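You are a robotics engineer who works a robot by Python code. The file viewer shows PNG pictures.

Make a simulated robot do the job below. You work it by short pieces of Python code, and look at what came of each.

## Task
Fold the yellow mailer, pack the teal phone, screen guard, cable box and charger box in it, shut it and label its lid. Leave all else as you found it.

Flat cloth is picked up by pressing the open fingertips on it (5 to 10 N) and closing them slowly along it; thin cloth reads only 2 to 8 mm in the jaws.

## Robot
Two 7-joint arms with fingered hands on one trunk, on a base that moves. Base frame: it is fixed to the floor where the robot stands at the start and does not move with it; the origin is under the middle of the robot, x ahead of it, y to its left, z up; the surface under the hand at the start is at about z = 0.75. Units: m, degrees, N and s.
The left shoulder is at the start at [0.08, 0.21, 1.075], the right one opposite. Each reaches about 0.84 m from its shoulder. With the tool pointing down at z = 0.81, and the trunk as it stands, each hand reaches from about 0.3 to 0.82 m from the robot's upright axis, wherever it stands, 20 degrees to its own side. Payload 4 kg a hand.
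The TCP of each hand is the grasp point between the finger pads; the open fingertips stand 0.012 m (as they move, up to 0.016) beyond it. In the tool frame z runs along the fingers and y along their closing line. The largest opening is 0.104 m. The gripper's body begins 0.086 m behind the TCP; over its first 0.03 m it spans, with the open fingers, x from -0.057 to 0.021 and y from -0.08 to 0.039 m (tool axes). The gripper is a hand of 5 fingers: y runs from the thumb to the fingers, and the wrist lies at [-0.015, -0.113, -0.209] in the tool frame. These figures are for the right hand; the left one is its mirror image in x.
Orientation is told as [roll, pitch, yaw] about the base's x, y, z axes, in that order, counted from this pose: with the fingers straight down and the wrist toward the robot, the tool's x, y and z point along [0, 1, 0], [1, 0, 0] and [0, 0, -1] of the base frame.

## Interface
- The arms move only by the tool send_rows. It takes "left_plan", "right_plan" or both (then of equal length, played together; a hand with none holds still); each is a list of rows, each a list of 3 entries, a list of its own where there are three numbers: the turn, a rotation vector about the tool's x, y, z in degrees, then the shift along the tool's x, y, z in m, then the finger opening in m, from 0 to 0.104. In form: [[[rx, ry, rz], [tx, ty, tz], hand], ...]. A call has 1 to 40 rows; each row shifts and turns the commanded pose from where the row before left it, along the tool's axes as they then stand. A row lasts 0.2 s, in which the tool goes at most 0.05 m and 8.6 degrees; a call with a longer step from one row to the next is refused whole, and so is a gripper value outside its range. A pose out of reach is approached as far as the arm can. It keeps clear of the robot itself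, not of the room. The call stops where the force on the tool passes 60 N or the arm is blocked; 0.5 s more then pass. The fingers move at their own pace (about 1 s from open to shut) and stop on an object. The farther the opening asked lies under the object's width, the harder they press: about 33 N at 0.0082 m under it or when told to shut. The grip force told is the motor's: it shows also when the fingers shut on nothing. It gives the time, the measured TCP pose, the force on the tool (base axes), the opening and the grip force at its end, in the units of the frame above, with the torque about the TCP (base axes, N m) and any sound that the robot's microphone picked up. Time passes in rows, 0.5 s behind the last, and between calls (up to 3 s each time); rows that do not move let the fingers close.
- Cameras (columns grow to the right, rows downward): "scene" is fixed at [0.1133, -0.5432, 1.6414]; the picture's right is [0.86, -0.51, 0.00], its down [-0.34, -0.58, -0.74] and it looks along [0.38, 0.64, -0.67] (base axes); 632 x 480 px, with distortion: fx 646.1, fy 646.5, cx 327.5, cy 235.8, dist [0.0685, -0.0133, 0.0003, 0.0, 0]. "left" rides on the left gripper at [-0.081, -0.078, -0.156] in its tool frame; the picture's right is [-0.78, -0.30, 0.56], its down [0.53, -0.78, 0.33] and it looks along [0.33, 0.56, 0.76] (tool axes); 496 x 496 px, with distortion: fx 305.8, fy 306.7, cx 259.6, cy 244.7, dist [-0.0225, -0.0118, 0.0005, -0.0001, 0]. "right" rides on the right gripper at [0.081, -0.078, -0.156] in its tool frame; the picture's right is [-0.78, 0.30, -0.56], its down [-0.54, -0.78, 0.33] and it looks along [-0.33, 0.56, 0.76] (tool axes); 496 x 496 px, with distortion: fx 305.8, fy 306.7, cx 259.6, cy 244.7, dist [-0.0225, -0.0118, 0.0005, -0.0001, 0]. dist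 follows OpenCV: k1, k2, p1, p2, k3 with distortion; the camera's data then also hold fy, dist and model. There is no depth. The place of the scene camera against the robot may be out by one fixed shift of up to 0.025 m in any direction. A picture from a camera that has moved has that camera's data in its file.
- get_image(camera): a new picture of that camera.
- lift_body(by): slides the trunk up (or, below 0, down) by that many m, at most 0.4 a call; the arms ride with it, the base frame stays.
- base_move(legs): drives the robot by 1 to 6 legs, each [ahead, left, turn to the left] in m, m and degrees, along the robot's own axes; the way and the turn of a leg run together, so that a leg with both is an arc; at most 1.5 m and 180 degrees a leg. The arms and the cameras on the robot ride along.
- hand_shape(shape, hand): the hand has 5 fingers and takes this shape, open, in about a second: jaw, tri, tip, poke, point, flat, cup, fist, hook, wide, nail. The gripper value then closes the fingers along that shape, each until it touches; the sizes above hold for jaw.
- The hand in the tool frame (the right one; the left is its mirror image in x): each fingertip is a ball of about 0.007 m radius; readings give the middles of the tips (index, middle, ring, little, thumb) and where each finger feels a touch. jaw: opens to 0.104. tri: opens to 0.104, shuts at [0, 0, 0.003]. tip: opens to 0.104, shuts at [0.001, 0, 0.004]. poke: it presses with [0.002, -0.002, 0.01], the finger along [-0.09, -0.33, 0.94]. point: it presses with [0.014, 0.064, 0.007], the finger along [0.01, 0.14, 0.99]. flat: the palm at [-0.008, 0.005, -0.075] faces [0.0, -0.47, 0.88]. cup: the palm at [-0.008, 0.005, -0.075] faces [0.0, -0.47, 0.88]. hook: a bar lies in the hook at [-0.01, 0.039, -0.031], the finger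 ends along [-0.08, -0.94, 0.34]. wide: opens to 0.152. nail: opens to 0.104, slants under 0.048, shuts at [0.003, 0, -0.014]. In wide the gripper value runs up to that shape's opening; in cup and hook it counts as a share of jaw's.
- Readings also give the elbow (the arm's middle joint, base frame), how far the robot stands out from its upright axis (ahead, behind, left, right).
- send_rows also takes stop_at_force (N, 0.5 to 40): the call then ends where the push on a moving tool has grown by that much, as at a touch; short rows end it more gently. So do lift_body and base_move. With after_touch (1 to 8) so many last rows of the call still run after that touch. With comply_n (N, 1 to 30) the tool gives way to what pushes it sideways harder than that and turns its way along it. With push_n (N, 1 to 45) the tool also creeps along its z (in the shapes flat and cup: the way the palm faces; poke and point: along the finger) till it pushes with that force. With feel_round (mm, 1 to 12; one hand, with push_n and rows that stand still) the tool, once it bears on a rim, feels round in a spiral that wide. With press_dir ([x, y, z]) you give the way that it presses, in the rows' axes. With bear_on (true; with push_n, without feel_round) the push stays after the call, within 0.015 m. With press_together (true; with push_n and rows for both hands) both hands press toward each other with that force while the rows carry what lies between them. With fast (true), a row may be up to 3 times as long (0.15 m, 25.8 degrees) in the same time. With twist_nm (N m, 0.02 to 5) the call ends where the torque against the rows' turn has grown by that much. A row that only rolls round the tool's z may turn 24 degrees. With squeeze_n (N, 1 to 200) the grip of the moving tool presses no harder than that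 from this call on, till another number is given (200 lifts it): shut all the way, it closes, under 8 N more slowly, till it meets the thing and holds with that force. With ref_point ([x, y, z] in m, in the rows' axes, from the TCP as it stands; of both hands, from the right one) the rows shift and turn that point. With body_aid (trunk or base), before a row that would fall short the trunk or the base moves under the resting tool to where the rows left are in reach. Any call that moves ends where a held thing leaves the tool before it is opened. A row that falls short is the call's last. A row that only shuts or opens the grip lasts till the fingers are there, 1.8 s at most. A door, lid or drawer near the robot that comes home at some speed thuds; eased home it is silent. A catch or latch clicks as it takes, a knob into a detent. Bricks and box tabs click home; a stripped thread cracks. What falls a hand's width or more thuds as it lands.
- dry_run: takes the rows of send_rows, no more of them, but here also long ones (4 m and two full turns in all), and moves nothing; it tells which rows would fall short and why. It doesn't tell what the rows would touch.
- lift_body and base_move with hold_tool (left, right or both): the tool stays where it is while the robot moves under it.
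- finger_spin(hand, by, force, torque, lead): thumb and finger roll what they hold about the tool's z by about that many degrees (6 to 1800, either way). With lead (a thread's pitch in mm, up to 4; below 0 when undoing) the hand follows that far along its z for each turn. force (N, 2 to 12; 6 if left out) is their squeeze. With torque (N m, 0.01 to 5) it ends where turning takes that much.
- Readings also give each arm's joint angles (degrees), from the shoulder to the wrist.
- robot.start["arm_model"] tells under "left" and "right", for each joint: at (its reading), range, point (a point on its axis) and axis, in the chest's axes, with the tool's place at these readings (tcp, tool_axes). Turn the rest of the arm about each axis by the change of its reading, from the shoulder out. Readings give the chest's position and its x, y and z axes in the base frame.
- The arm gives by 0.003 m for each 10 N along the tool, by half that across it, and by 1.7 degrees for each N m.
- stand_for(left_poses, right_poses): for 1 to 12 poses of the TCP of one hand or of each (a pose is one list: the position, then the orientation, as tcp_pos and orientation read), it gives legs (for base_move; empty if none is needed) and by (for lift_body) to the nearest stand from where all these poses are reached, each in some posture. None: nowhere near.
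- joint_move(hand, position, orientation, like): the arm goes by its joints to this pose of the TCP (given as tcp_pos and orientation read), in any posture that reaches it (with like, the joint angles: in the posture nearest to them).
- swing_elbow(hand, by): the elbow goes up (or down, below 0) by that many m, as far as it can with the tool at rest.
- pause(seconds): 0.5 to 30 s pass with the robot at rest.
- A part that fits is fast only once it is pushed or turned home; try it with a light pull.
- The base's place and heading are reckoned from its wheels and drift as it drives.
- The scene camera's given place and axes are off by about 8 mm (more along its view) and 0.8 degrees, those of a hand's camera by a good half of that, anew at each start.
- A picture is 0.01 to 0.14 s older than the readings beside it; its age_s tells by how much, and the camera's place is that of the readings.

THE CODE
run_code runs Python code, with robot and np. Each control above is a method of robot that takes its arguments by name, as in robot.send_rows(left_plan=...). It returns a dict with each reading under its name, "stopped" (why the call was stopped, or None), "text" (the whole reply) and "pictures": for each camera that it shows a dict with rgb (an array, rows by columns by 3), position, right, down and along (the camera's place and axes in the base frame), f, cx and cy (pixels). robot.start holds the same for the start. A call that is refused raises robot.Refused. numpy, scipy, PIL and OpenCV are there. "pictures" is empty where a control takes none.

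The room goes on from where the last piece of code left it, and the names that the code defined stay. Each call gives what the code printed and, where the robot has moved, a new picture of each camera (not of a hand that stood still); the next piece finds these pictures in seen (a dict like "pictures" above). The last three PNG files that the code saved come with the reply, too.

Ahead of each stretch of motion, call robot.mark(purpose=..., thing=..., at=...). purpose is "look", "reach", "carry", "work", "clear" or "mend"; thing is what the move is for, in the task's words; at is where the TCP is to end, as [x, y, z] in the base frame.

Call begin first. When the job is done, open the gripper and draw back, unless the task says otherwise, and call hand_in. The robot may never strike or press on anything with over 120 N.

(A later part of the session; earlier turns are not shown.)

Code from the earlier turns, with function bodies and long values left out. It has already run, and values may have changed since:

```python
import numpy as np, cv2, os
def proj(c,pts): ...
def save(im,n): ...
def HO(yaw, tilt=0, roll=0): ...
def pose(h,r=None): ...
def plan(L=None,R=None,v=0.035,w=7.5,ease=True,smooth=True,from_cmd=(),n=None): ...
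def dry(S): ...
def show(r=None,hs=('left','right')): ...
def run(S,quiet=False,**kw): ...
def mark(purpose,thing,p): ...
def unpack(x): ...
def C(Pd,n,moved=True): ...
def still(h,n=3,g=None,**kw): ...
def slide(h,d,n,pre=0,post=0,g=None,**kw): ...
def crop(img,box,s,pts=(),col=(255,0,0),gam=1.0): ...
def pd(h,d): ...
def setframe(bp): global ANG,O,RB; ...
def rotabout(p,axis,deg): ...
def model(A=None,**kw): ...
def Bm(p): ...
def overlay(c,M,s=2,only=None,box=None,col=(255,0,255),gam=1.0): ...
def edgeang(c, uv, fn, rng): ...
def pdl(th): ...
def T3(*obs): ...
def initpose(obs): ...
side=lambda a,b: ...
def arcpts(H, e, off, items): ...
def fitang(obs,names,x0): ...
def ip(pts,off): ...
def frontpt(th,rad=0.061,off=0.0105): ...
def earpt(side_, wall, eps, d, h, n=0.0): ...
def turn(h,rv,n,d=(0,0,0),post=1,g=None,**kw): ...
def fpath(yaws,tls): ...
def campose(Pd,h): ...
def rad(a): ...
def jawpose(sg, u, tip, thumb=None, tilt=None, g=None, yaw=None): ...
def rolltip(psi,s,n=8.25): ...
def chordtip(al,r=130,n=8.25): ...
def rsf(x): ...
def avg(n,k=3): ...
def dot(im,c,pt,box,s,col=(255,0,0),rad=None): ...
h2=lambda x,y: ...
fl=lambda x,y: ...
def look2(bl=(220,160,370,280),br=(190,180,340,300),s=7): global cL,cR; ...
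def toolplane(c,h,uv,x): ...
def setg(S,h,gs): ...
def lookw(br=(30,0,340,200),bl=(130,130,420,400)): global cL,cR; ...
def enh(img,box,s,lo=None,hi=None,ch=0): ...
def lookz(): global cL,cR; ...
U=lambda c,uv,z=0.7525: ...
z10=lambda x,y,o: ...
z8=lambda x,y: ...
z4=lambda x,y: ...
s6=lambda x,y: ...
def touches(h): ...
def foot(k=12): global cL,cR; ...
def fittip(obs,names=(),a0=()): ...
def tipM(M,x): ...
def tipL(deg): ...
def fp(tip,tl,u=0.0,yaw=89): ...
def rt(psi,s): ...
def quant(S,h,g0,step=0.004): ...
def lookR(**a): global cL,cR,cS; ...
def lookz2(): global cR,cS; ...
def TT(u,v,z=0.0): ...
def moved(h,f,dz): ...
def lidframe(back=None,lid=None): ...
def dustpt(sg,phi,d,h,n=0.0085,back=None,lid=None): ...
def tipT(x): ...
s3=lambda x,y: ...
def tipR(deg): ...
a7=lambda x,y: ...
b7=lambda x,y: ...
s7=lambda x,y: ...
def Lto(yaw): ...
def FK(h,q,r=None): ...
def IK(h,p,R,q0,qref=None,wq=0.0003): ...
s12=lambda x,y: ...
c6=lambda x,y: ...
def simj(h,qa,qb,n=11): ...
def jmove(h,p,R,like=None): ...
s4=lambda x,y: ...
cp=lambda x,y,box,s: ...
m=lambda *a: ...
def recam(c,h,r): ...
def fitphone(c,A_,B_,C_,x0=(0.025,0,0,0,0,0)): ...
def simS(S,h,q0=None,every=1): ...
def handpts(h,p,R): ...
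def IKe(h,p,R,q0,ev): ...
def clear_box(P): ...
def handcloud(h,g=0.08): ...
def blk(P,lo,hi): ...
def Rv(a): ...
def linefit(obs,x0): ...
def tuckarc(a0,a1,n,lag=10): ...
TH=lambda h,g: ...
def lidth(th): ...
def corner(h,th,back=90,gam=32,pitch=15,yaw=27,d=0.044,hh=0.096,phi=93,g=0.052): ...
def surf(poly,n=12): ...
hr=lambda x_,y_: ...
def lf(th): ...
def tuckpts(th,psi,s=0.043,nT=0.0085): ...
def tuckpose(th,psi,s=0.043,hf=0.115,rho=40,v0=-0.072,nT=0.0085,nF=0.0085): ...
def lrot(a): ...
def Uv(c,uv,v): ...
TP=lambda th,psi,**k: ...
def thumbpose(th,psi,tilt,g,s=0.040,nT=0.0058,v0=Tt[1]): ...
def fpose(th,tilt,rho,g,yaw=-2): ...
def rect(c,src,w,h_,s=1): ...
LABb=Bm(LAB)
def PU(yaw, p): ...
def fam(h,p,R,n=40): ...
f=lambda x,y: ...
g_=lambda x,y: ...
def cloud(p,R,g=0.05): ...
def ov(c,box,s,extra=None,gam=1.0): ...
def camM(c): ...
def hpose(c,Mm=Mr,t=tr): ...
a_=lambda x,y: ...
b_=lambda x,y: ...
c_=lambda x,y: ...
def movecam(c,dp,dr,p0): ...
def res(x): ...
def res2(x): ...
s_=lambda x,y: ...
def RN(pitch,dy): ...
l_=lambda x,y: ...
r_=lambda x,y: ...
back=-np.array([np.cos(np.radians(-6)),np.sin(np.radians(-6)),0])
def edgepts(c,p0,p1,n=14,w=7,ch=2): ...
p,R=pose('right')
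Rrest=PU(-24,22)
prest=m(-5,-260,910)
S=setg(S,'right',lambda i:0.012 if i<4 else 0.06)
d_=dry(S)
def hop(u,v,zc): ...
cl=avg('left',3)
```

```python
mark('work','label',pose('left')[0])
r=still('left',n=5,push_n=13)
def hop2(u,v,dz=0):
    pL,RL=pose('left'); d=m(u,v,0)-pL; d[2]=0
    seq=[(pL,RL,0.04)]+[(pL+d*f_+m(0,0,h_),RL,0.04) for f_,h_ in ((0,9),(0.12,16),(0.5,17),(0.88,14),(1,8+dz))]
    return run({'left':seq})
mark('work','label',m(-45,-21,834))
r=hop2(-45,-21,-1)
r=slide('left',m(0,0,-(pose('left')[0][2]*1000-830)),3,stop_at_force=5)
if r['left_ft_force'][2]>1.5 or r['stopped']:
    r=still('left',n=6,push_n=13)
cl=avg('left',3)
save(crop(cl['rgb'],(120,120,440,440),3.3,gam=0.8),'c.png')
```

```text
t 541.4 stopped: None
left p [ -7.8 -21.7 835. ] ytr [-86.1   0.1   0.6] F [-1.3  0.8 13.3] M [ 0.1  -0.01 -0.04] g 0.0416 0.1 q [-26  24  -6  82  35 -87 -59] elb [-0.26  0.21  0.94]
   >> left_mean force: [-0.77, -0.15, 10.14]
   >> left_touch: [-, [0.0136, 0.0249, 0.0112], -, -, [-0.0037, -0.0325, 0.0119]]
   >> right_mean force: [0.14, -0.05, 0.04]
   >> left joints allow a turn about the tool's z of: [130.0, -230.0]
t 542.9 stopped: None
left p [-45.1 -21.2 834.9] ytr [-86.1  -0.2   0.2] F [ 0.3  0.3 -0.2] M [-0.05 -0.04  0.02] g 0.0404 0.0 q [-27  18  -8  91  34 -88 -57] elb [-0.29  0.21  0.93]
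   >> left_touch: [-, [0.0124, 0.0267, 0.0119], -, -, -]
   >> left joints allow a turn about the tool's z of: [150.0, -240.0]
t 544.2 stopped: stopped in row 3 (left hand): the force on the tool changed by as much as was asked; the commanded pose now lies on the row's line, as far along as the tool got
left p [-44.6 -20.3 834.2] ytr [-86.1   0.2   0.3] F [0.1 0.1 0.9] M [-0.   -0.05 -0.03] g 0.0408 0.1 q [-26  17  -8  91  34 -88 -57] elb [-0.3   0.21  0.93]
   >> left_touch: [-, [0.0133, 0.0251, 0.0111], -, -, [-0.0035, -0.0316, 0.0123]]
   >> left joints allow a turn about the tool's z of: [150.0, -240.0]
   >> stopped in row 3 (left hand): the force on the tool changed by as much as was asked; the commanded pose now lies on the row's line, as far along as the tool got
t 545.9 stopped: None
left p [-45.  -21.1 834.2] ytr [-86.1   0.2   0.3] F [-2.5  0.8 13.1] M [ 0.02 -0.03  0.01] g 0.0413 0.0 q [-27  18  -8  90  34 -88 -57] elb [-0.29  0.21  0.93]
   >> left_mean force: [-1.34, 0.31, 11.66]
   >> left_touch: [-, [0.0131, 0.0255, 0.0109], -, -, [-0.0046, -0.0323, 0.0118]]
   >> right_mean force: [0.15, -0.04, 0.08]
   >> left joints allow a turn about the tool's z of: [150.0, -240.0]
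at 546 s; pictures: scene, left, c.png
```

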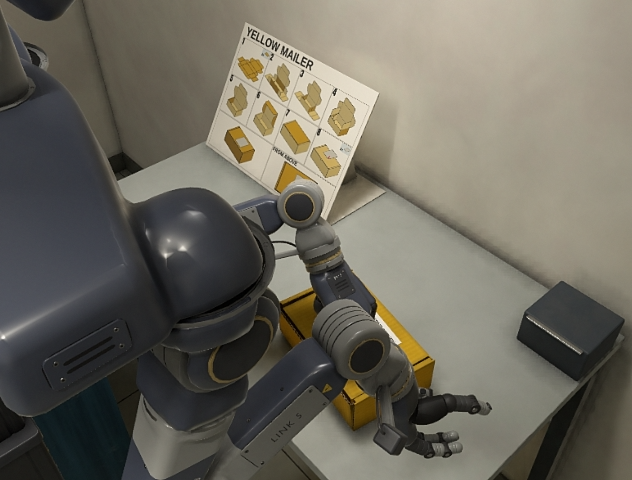

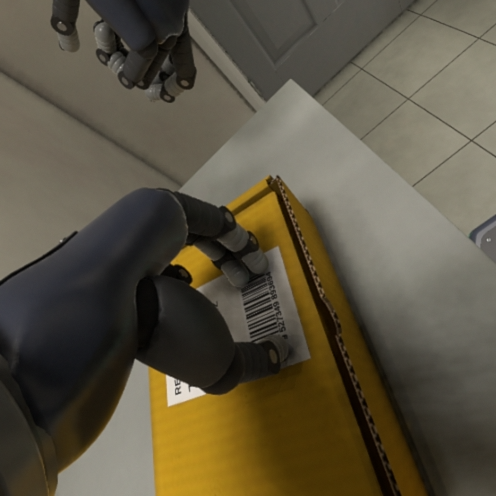

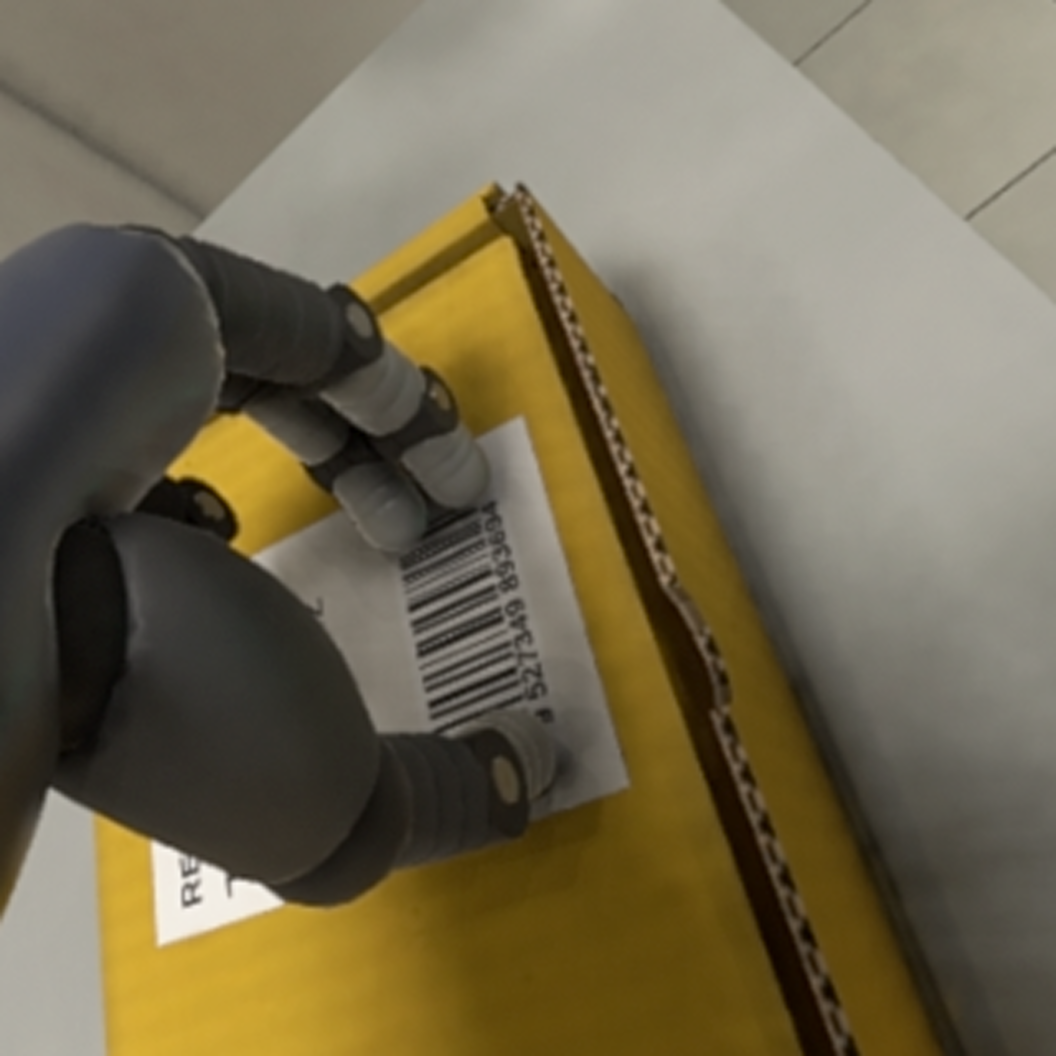

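```python
cs0=avg('scene',4); cl0=cl
mark('work','label',m(38,-21,836))
r=still('left',n=2,push_n=5)
r=slide('left',m(12,0,0),4,push_n=5)
cs=avg('scene',4); cl=avg('left',3)
save(crop(cl['rgb'],(120,120,440,440),3.3,gam=0.8),'c.png')
save(np.hstack([crop(cs0['rgb'],(340,310,450,440),5,gam=0.8),crop(cs['rgb'],(340,310,450,440),5,gam=0.8)]),'b.png')
```

```text
t 546.8 stopped: None
left p [-45.1 -20.4 835.3] ytr [-86.2   0.2   0.1] F [-1.3  1.4  6.4] M [-0.12 -0.12 -0.02] g 0.0385 0.0 q [-26  18  -8  91  34 -88 -57] elb [-0.29  0.21  0.93]
   >> left_mean force: [-0.78, 0.87, 7.82]
   >> left_touch: [-, [0.0127, 0.0255, 0.012], -, -, -]
   >> right_mean force: [-0.24, 0.05, -0.21]
   >> left joints allow a turn about the tool's z of: [150.0, -240.0]
t 548.1 stopped: None
left p [-34.  -20.6 835.2] ytr [-86.3   0.3  -0.1] F [-2.   0.1  5.2] M [-0.12 -0.04 -0.04] g 0.0404 0.1 q [-26  20  -7  88  35 -88 -58] elb [-0.28  0.21  0.94]
   >> left_touch: [-, [0.0121, 0.0278, 0.012], -, -, -]
   >> left joints allow a turn about the tool's z of: [150.0, -240.0]
at 548 s; pictures: scene, left, c.png, b.png
```

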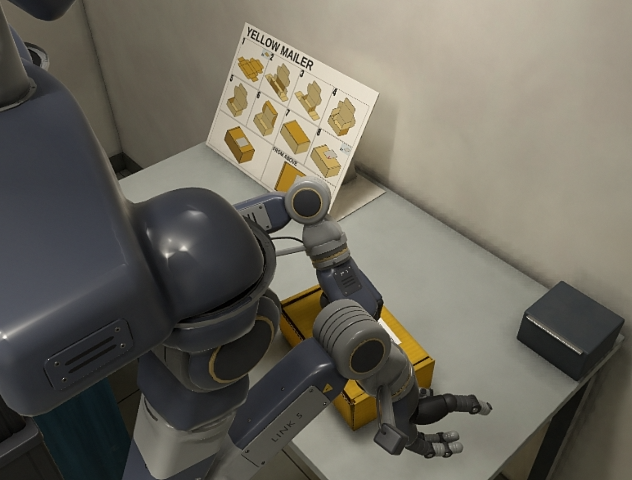

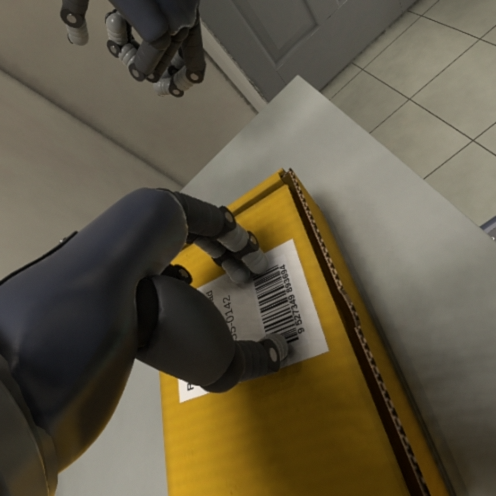

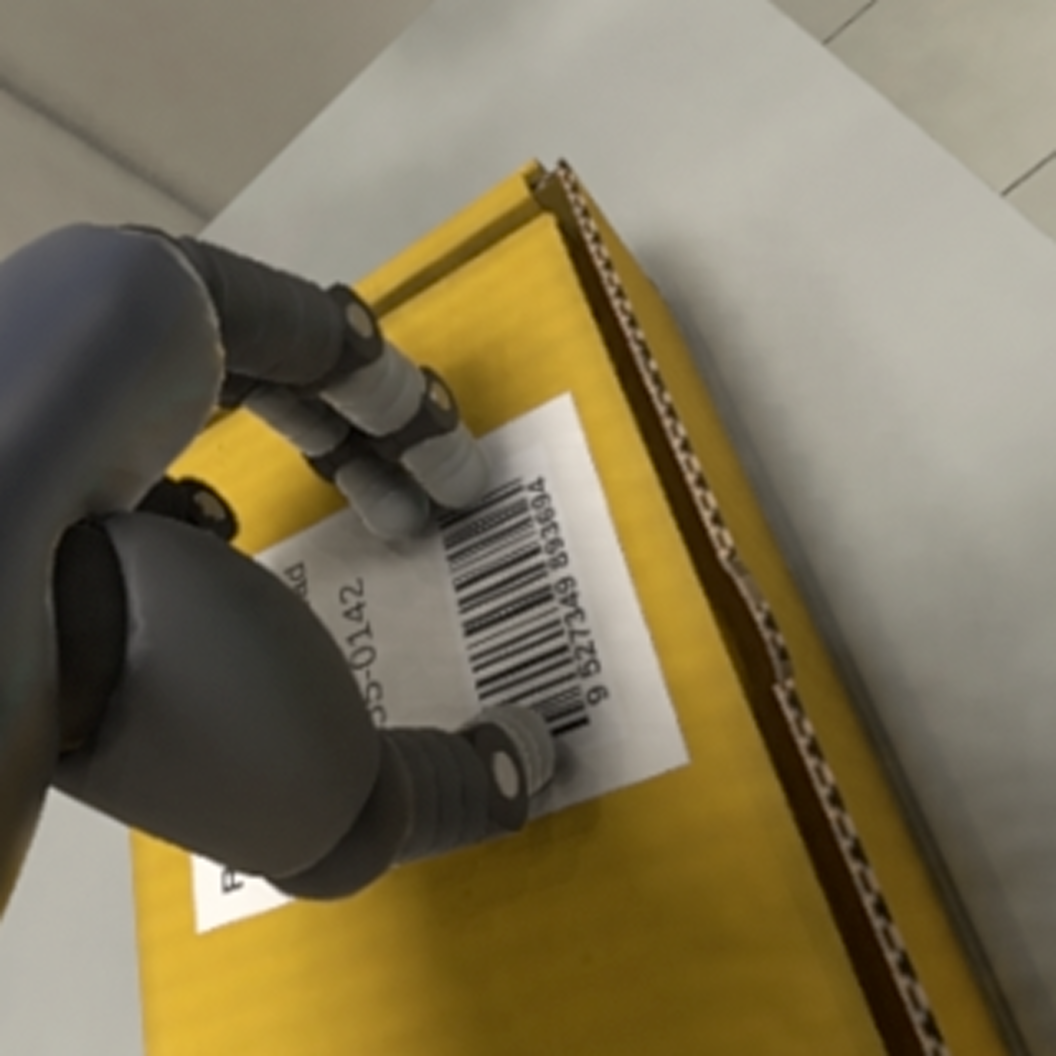

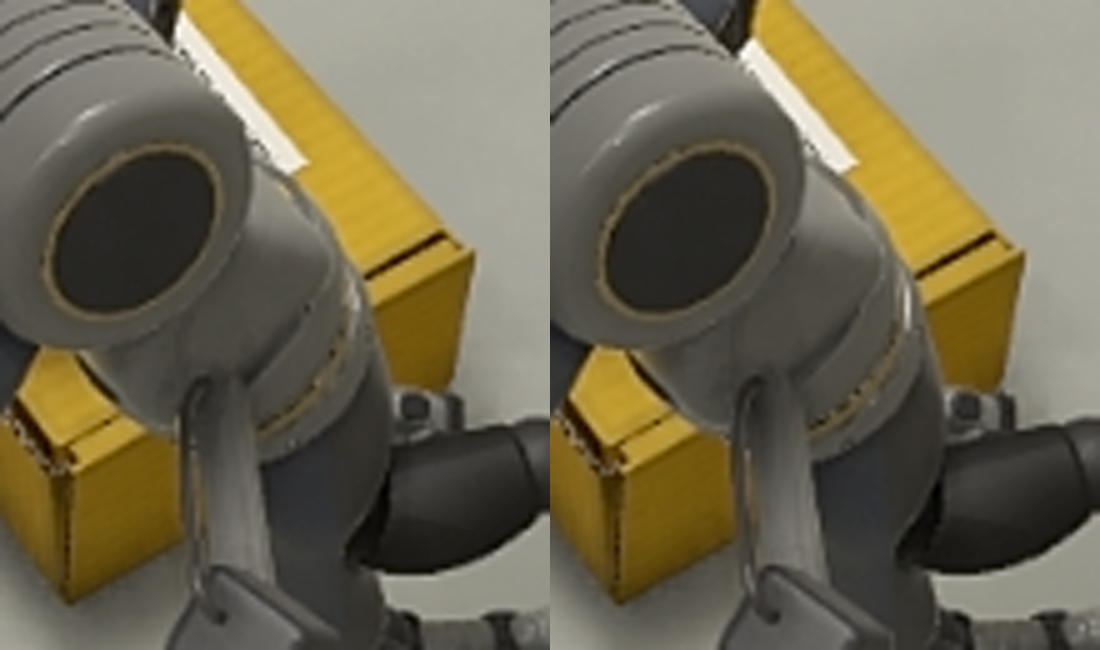

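```python
mark('work','label',m(34,-21,837))
r=slide('left',m(68,0,2),12,g=0.018,push_n=7)
cs=avg('scene',4); cl=avg('left',3)
save(crop(cl['rgb'],(170,100,496,426),3.2,gam=0.8),'c.png')
save(np.hstack([crop(cs0['rgb'],(340,310,450,440),5,gam=0.8),crop(cs['rgb'],(340,310,450,440),5,gam=0.8)]),'b.png')
```

```text
t 549.6 stopped: stopped in row 6 (left hand): the held thing left the tool; the commanded pose is now the measured one
left p [-12.5 -22.4 832.6] ytr [-86.1  -0.    0. ] F [ 0.1 -0.   2.6] M [ 0.02  0.02 -0.01] g 0.0129 11.5 q [-26  23  -7  83  35 -88 -59] elb [-0.26  0.21  0.94]
   >> left_touch: [[-0.0038, 0.0075, 0.0086], -, -, -, -]
   >> left joints allow a turn about the tool's z of: [140.0, -230.0]
   >> stopped in row 6 (left hand): the held thing left the tool; the commanded pose is now the measured one
at 550 s; pictures: scene, left, c.png, b.png
```

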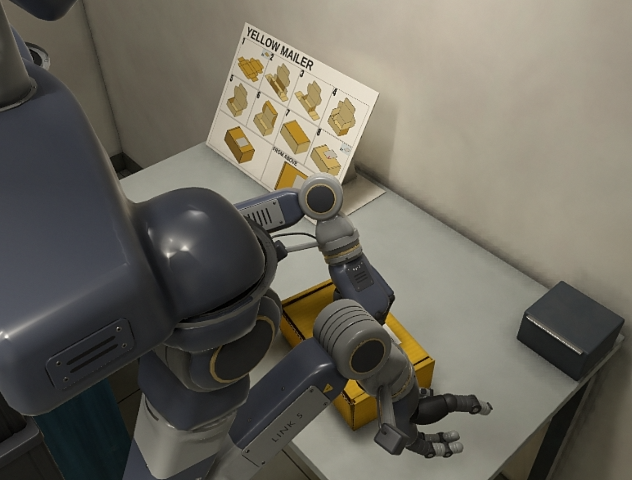

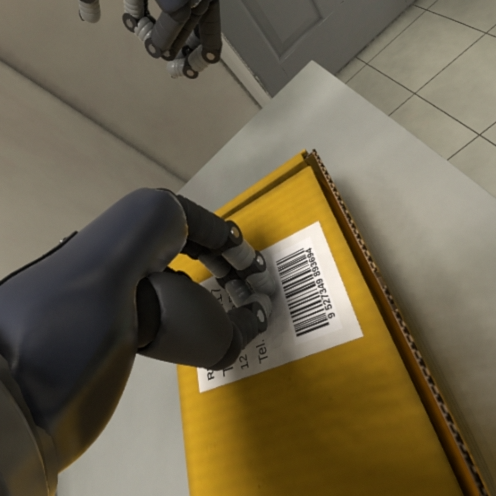

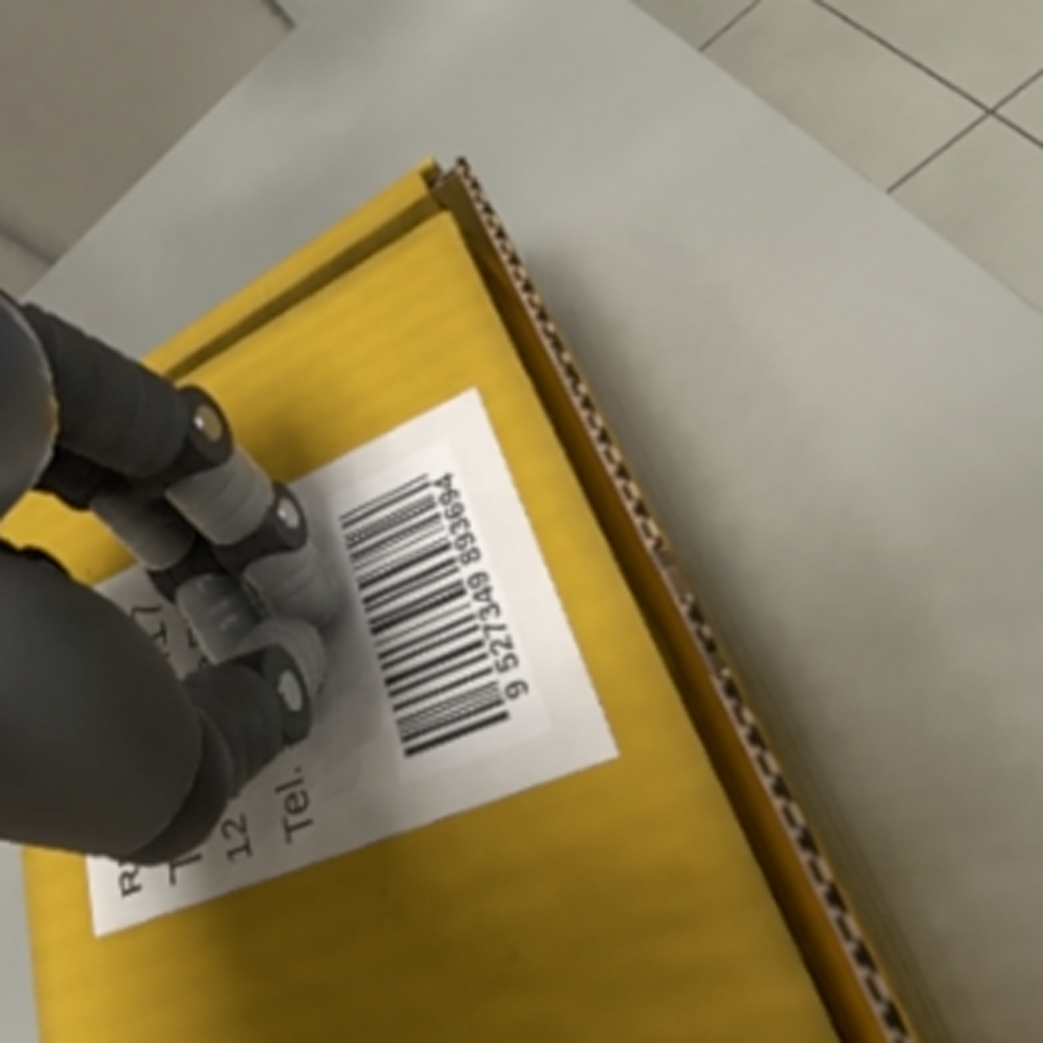

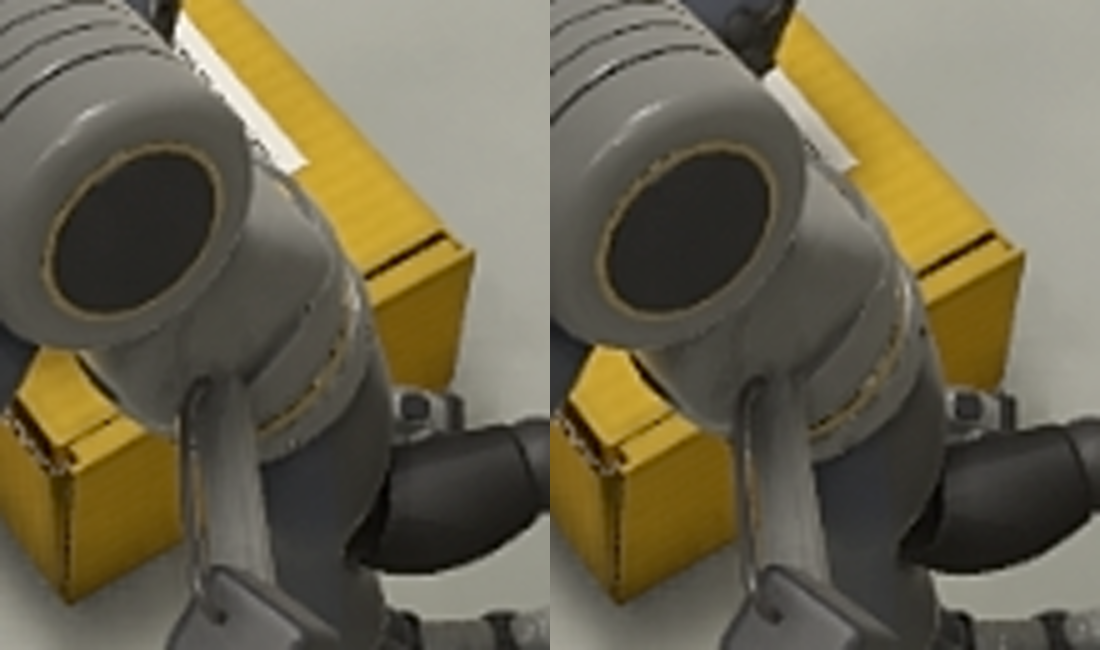

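```python
mark('work','label',m(32,-22,835))
r=slide('left',m(44,0,1.5),8,g=0.018,push_n=5)
cs=avg('scene',4); cl=avg('left',3)
save(crop(cl['rgb'],(170,100,496,426),3.2,gam=0.8),'c.png')
save(np.hstack([crop(cs0['rgb'],(340,310,450,440),5,gam=0.8),crop(cs['rgb'],(340,310,450,440),5,gam=0.8)]),'b.png')
```

```text
t 551.7 stopped: None
left p [ 30.8 -21.1 837.1] ytr [-86.1  -0.3  -0.2] F [-0.9 -0.1  3.6] M [0.05 0.01 0.02] g 0.0176 0.1 q [-24  31  -6  73  36 -87 -62] elb [-0.23  0.2   0.95]
   >> left_touch: [-, -, -, -, [-0.0051, -0.0192, 0.0117]]
   >> left joints allow a turn about the tool's z of: [90.0, -210.0]
at 552 s; pictures: scene, left, c.png, b.png
```

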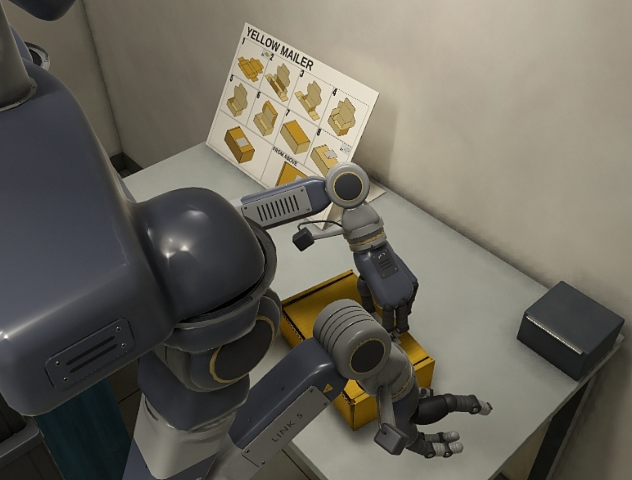

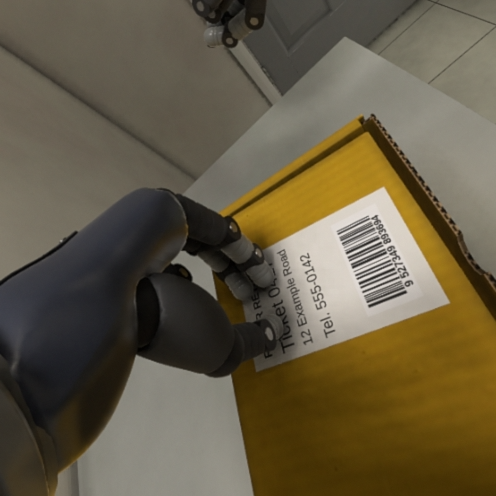

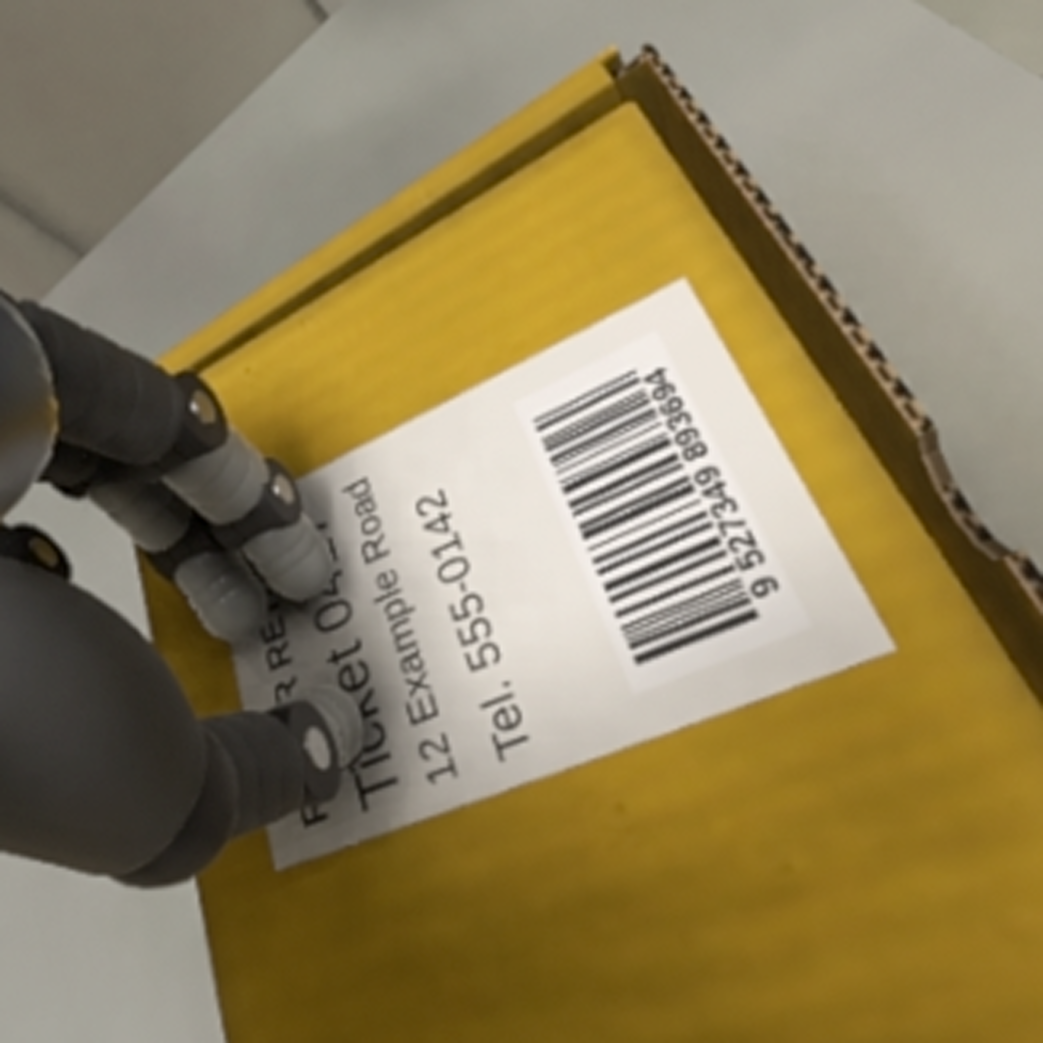

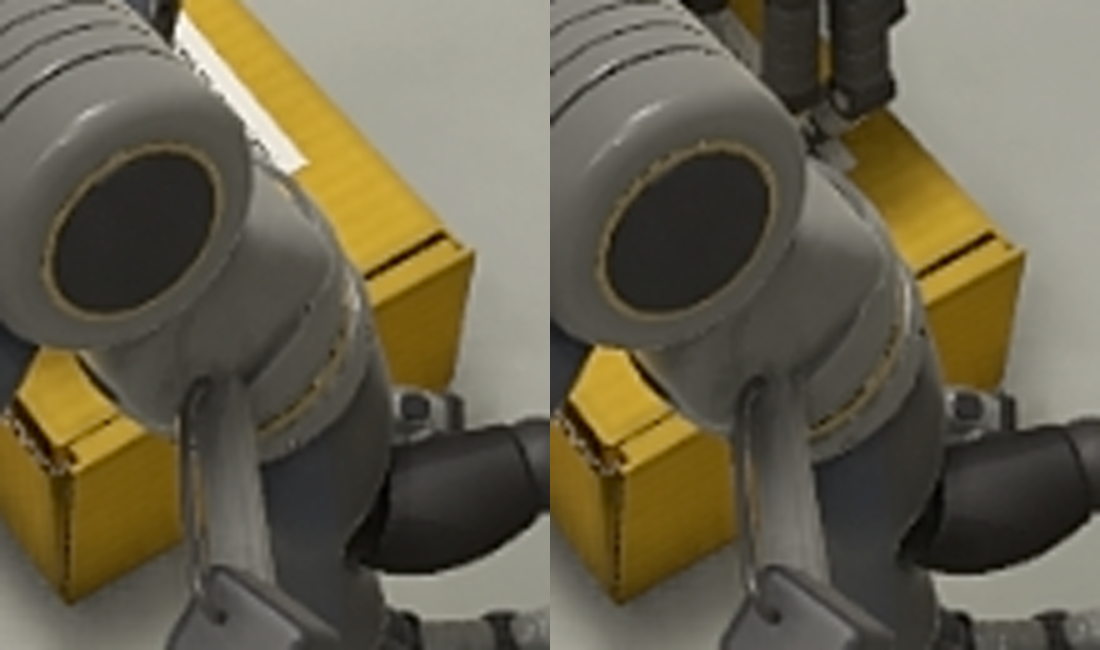

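```python
pL,RL=pose('left'); pe=m(0,125,930); Re=HO(-72,10,0)
S=plan(L=[(pL+m(0,0,28),RL),(m(22,20,900),HO(-82,3,0)),(pe,Re)],v=0.028)
S=setg(S,'left',lambda i:0.018 if i<2 else 0.08)
simS(S,'left',every=2); d_=dry(S)
if 'every row is in reach' in d_['text']:
    mark('clear','label',pe)
    r=run(S)
    cs=avg('scene',4); cl=avg('left',4); cr=avg('right',2)
    save(crop(cl['rgb'],(200,60,496,400),3.4,gam=0.8),'a.png')
    save(crop(cs['rgb'],(0,0,632,480),2),'b.png')
```

```text
0 [ 31. -21. 837.] [-86.1  -0.3  -0.2] [-24  31  -7  72  36 -87 -62] 0.0 step 1
2 [ 30. -18. 873.] [-85.3   0.3  -0.1] [-24  33  -6  77  37 -91 -58] 0.0 step 3
4 [ 22.  21. 901.] [-81.9   3.1   0. ] [-20  29  -3  87  39 -97 -57] 0.0 step 5
6 [ 12.  66. 919.] [-77.3   6.3   0.2] [ -15   26    1   95   42 -101  -57] 0.0 step 4
8 [  2. 113. 929.] [-73.    9.3   0.1] [  -9   22    5  100   45 -105  -59] 0.0 step 3
9 rows; every row is in reach
left fingertips at the last pose, as now bent (base frame): [[0.49, 0.126, 0.927], [0.507, 0.132, 0.927], [0.511, 0.169, 0.981], [0.52, 0.175, 0.988], [0.486, 0.158, 0.922]]
t 554.7 stopped: None
left p [  2.1 124.9 926.4] ytr [-72.1  10.2   0. ] F [-0.4 -0.4 -0.6] M [ 0.01  0.01 -0.01] g 0.0822 0.1 q [  -7   21    5  101   46 -105  -60] elb [-0.27  0.23  0.94]
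   >> left joints allow a turn about the tool's z of: [160.0, -130.0]
at 555 s; pictures: scene, left, a.png, b.png
```

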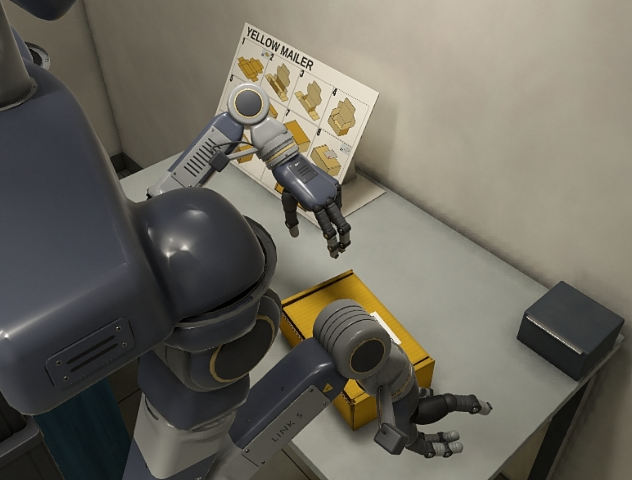

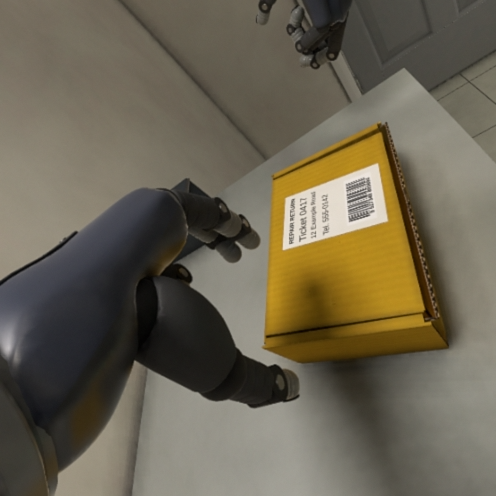

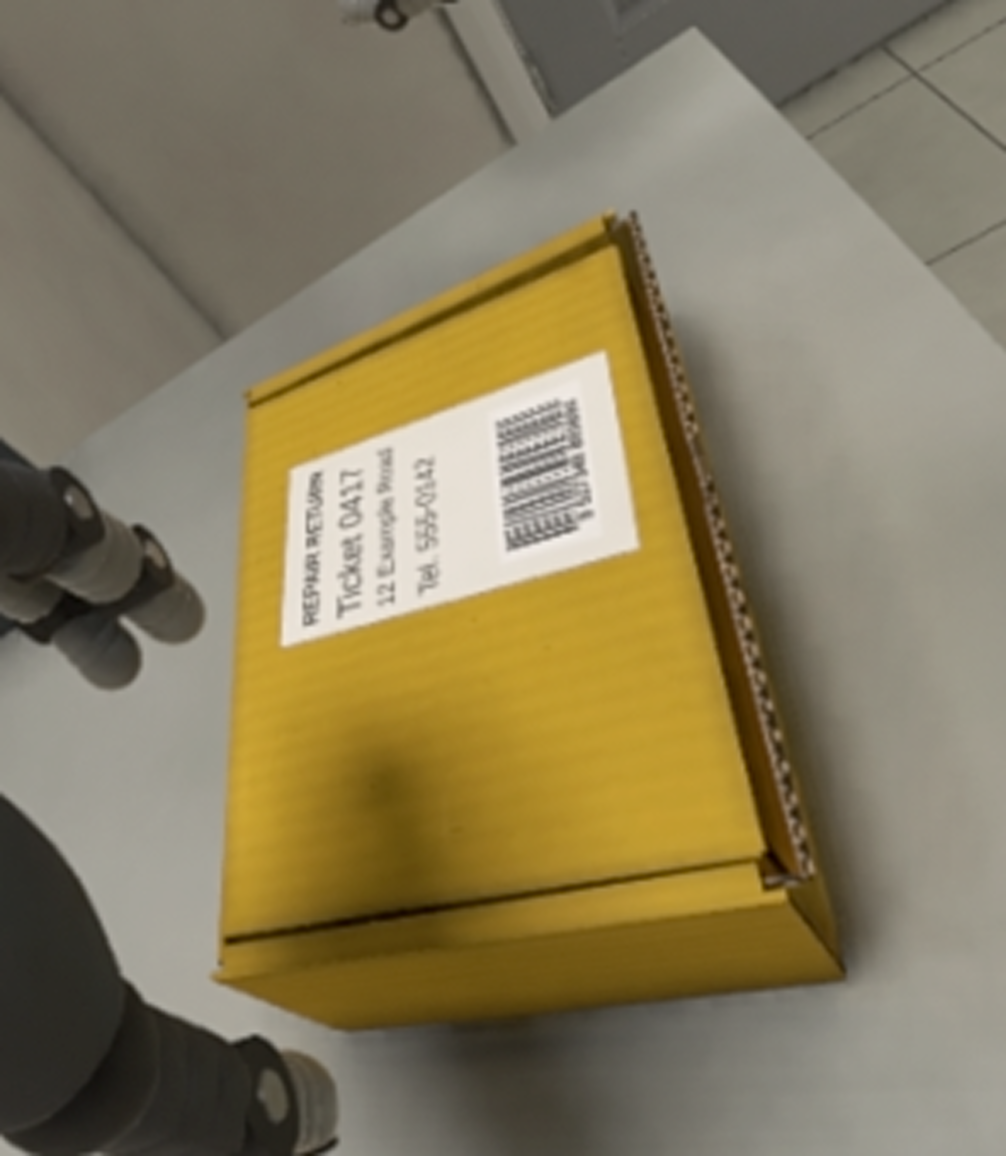

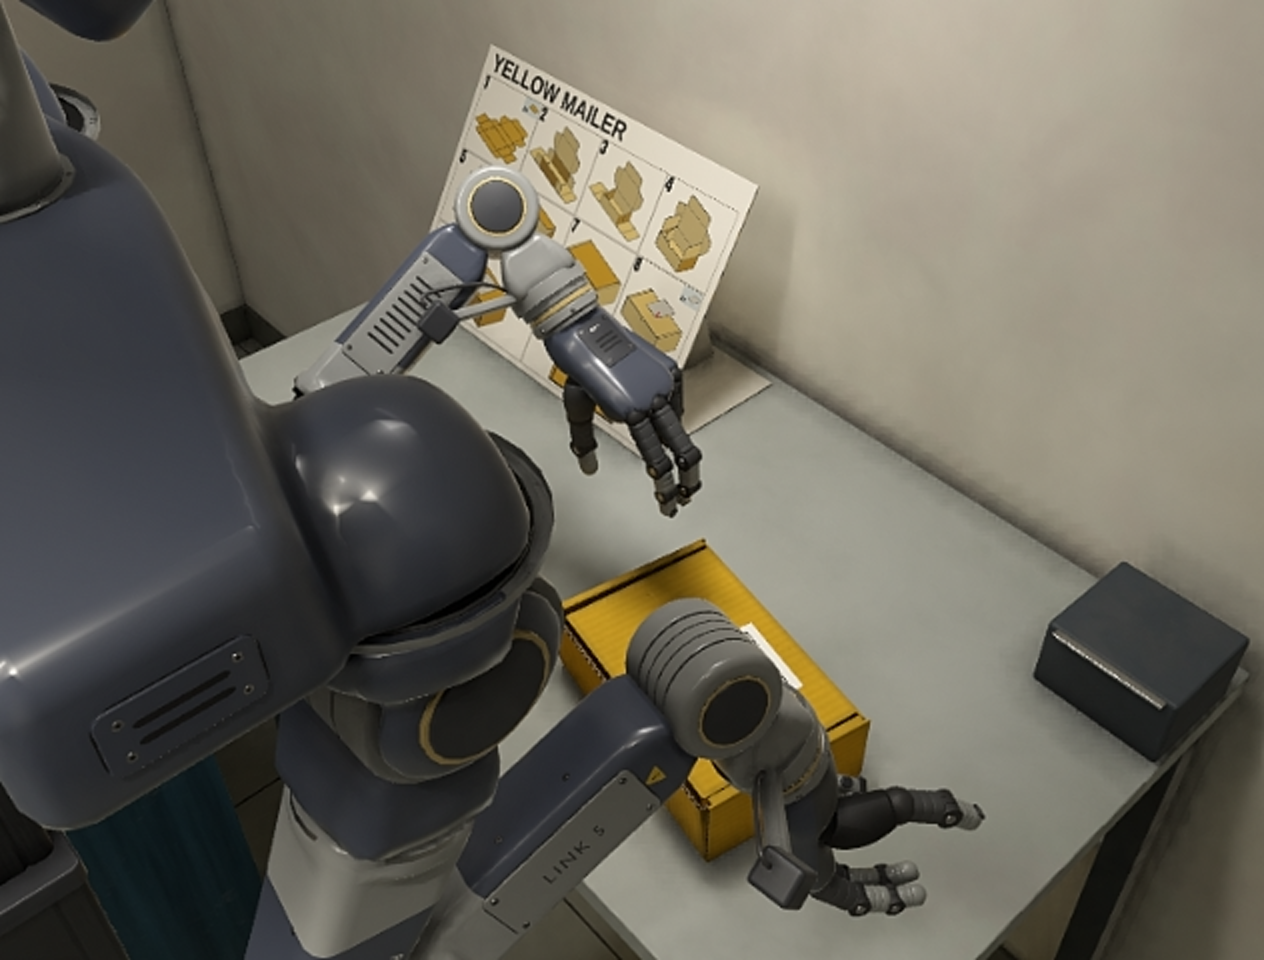

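```python
k_=lambda x,y:cp(x,y,(200,60),3.4)
zl=lambda u:0.826-(0.068-u)/0.145*0.006
def UL(uv):
    z=0.823
    for _ in range(3): P_=U(cl,uv,z); z=zl(P_[0]/1000)
    return P_
lid=np.array([UL(k_(*q)) for q in ((249,409),(613,246),(762,856),(224,938))]); lab=np.array([UL(k_(*q)) for q in ((290,468),(605,351),(640,549),(281,647))])
print(lid,lab); print('label centre rel. to lid centre',lab.mean(0)-lid.mean(0))
ang=lambda Q:np.degrees(np.arctan2((Q[0]-Q[1]+Q[3]-Q[2])[1],(Q[0]-Q[1]+Q[3]-Q[2])[0])); print(ang(lab)-ang(lid))
c0=C(robot.start['pictures'],'scene',moved=False)
im0=c0['rgb']; save(np.hstack([im0,cs['rgb']]),'a.png')
print('dispenser at start',np.round(proj(c0,LABb),1),'now',np.round(proj(cs,LABb),1))
```

```text
[[  68.1 -108.8  826. ]
 [ -77.  -107.3  820. ]
 [ -74.8  106.6  820.1]
 [  68.8  105.3  826. ]] [[ 48.5 -67.4 825.2]
 [-66.9 -61.6 820.4]
 [-63.9  16.2 820.5]
 [ 51.1  10.8 825.3]]
label centre rel. to lid centre [ -4.075 -24.45   -0.175]
-2.2273465149951903
dispenser at start [[522.9 328.3]
 [564.3 356.8]
 [604.6 318.7]
 [563.4 292.7]] now [[522.9 328.3]
 [564.3 356.8]
 [604.5 318.6]
 [563.4 292.7]]
at 555 s; pictures: a.png
```

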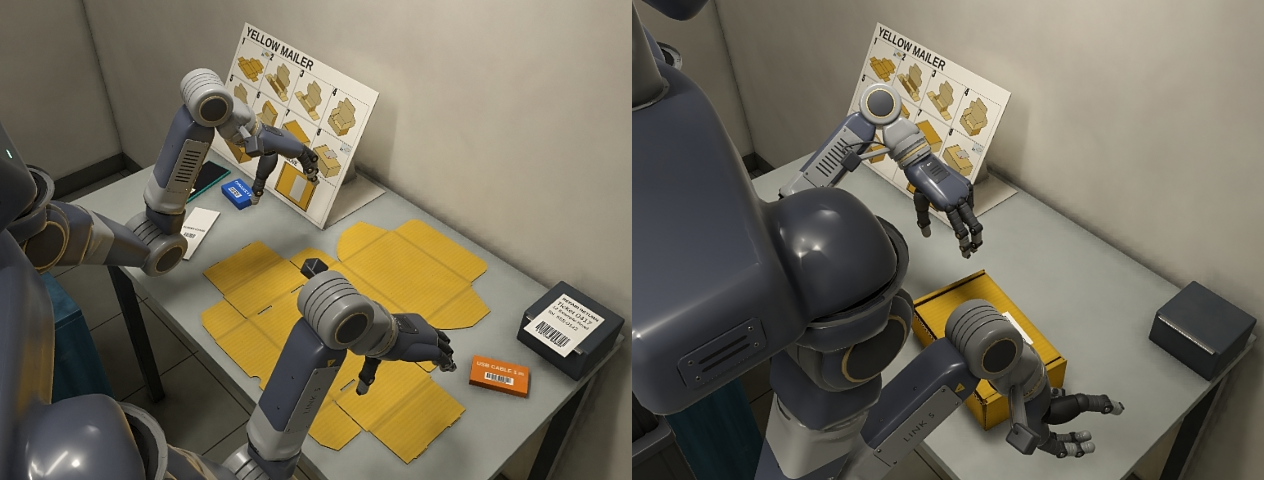

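Request:
hand_in()

```text
Handed in.
```

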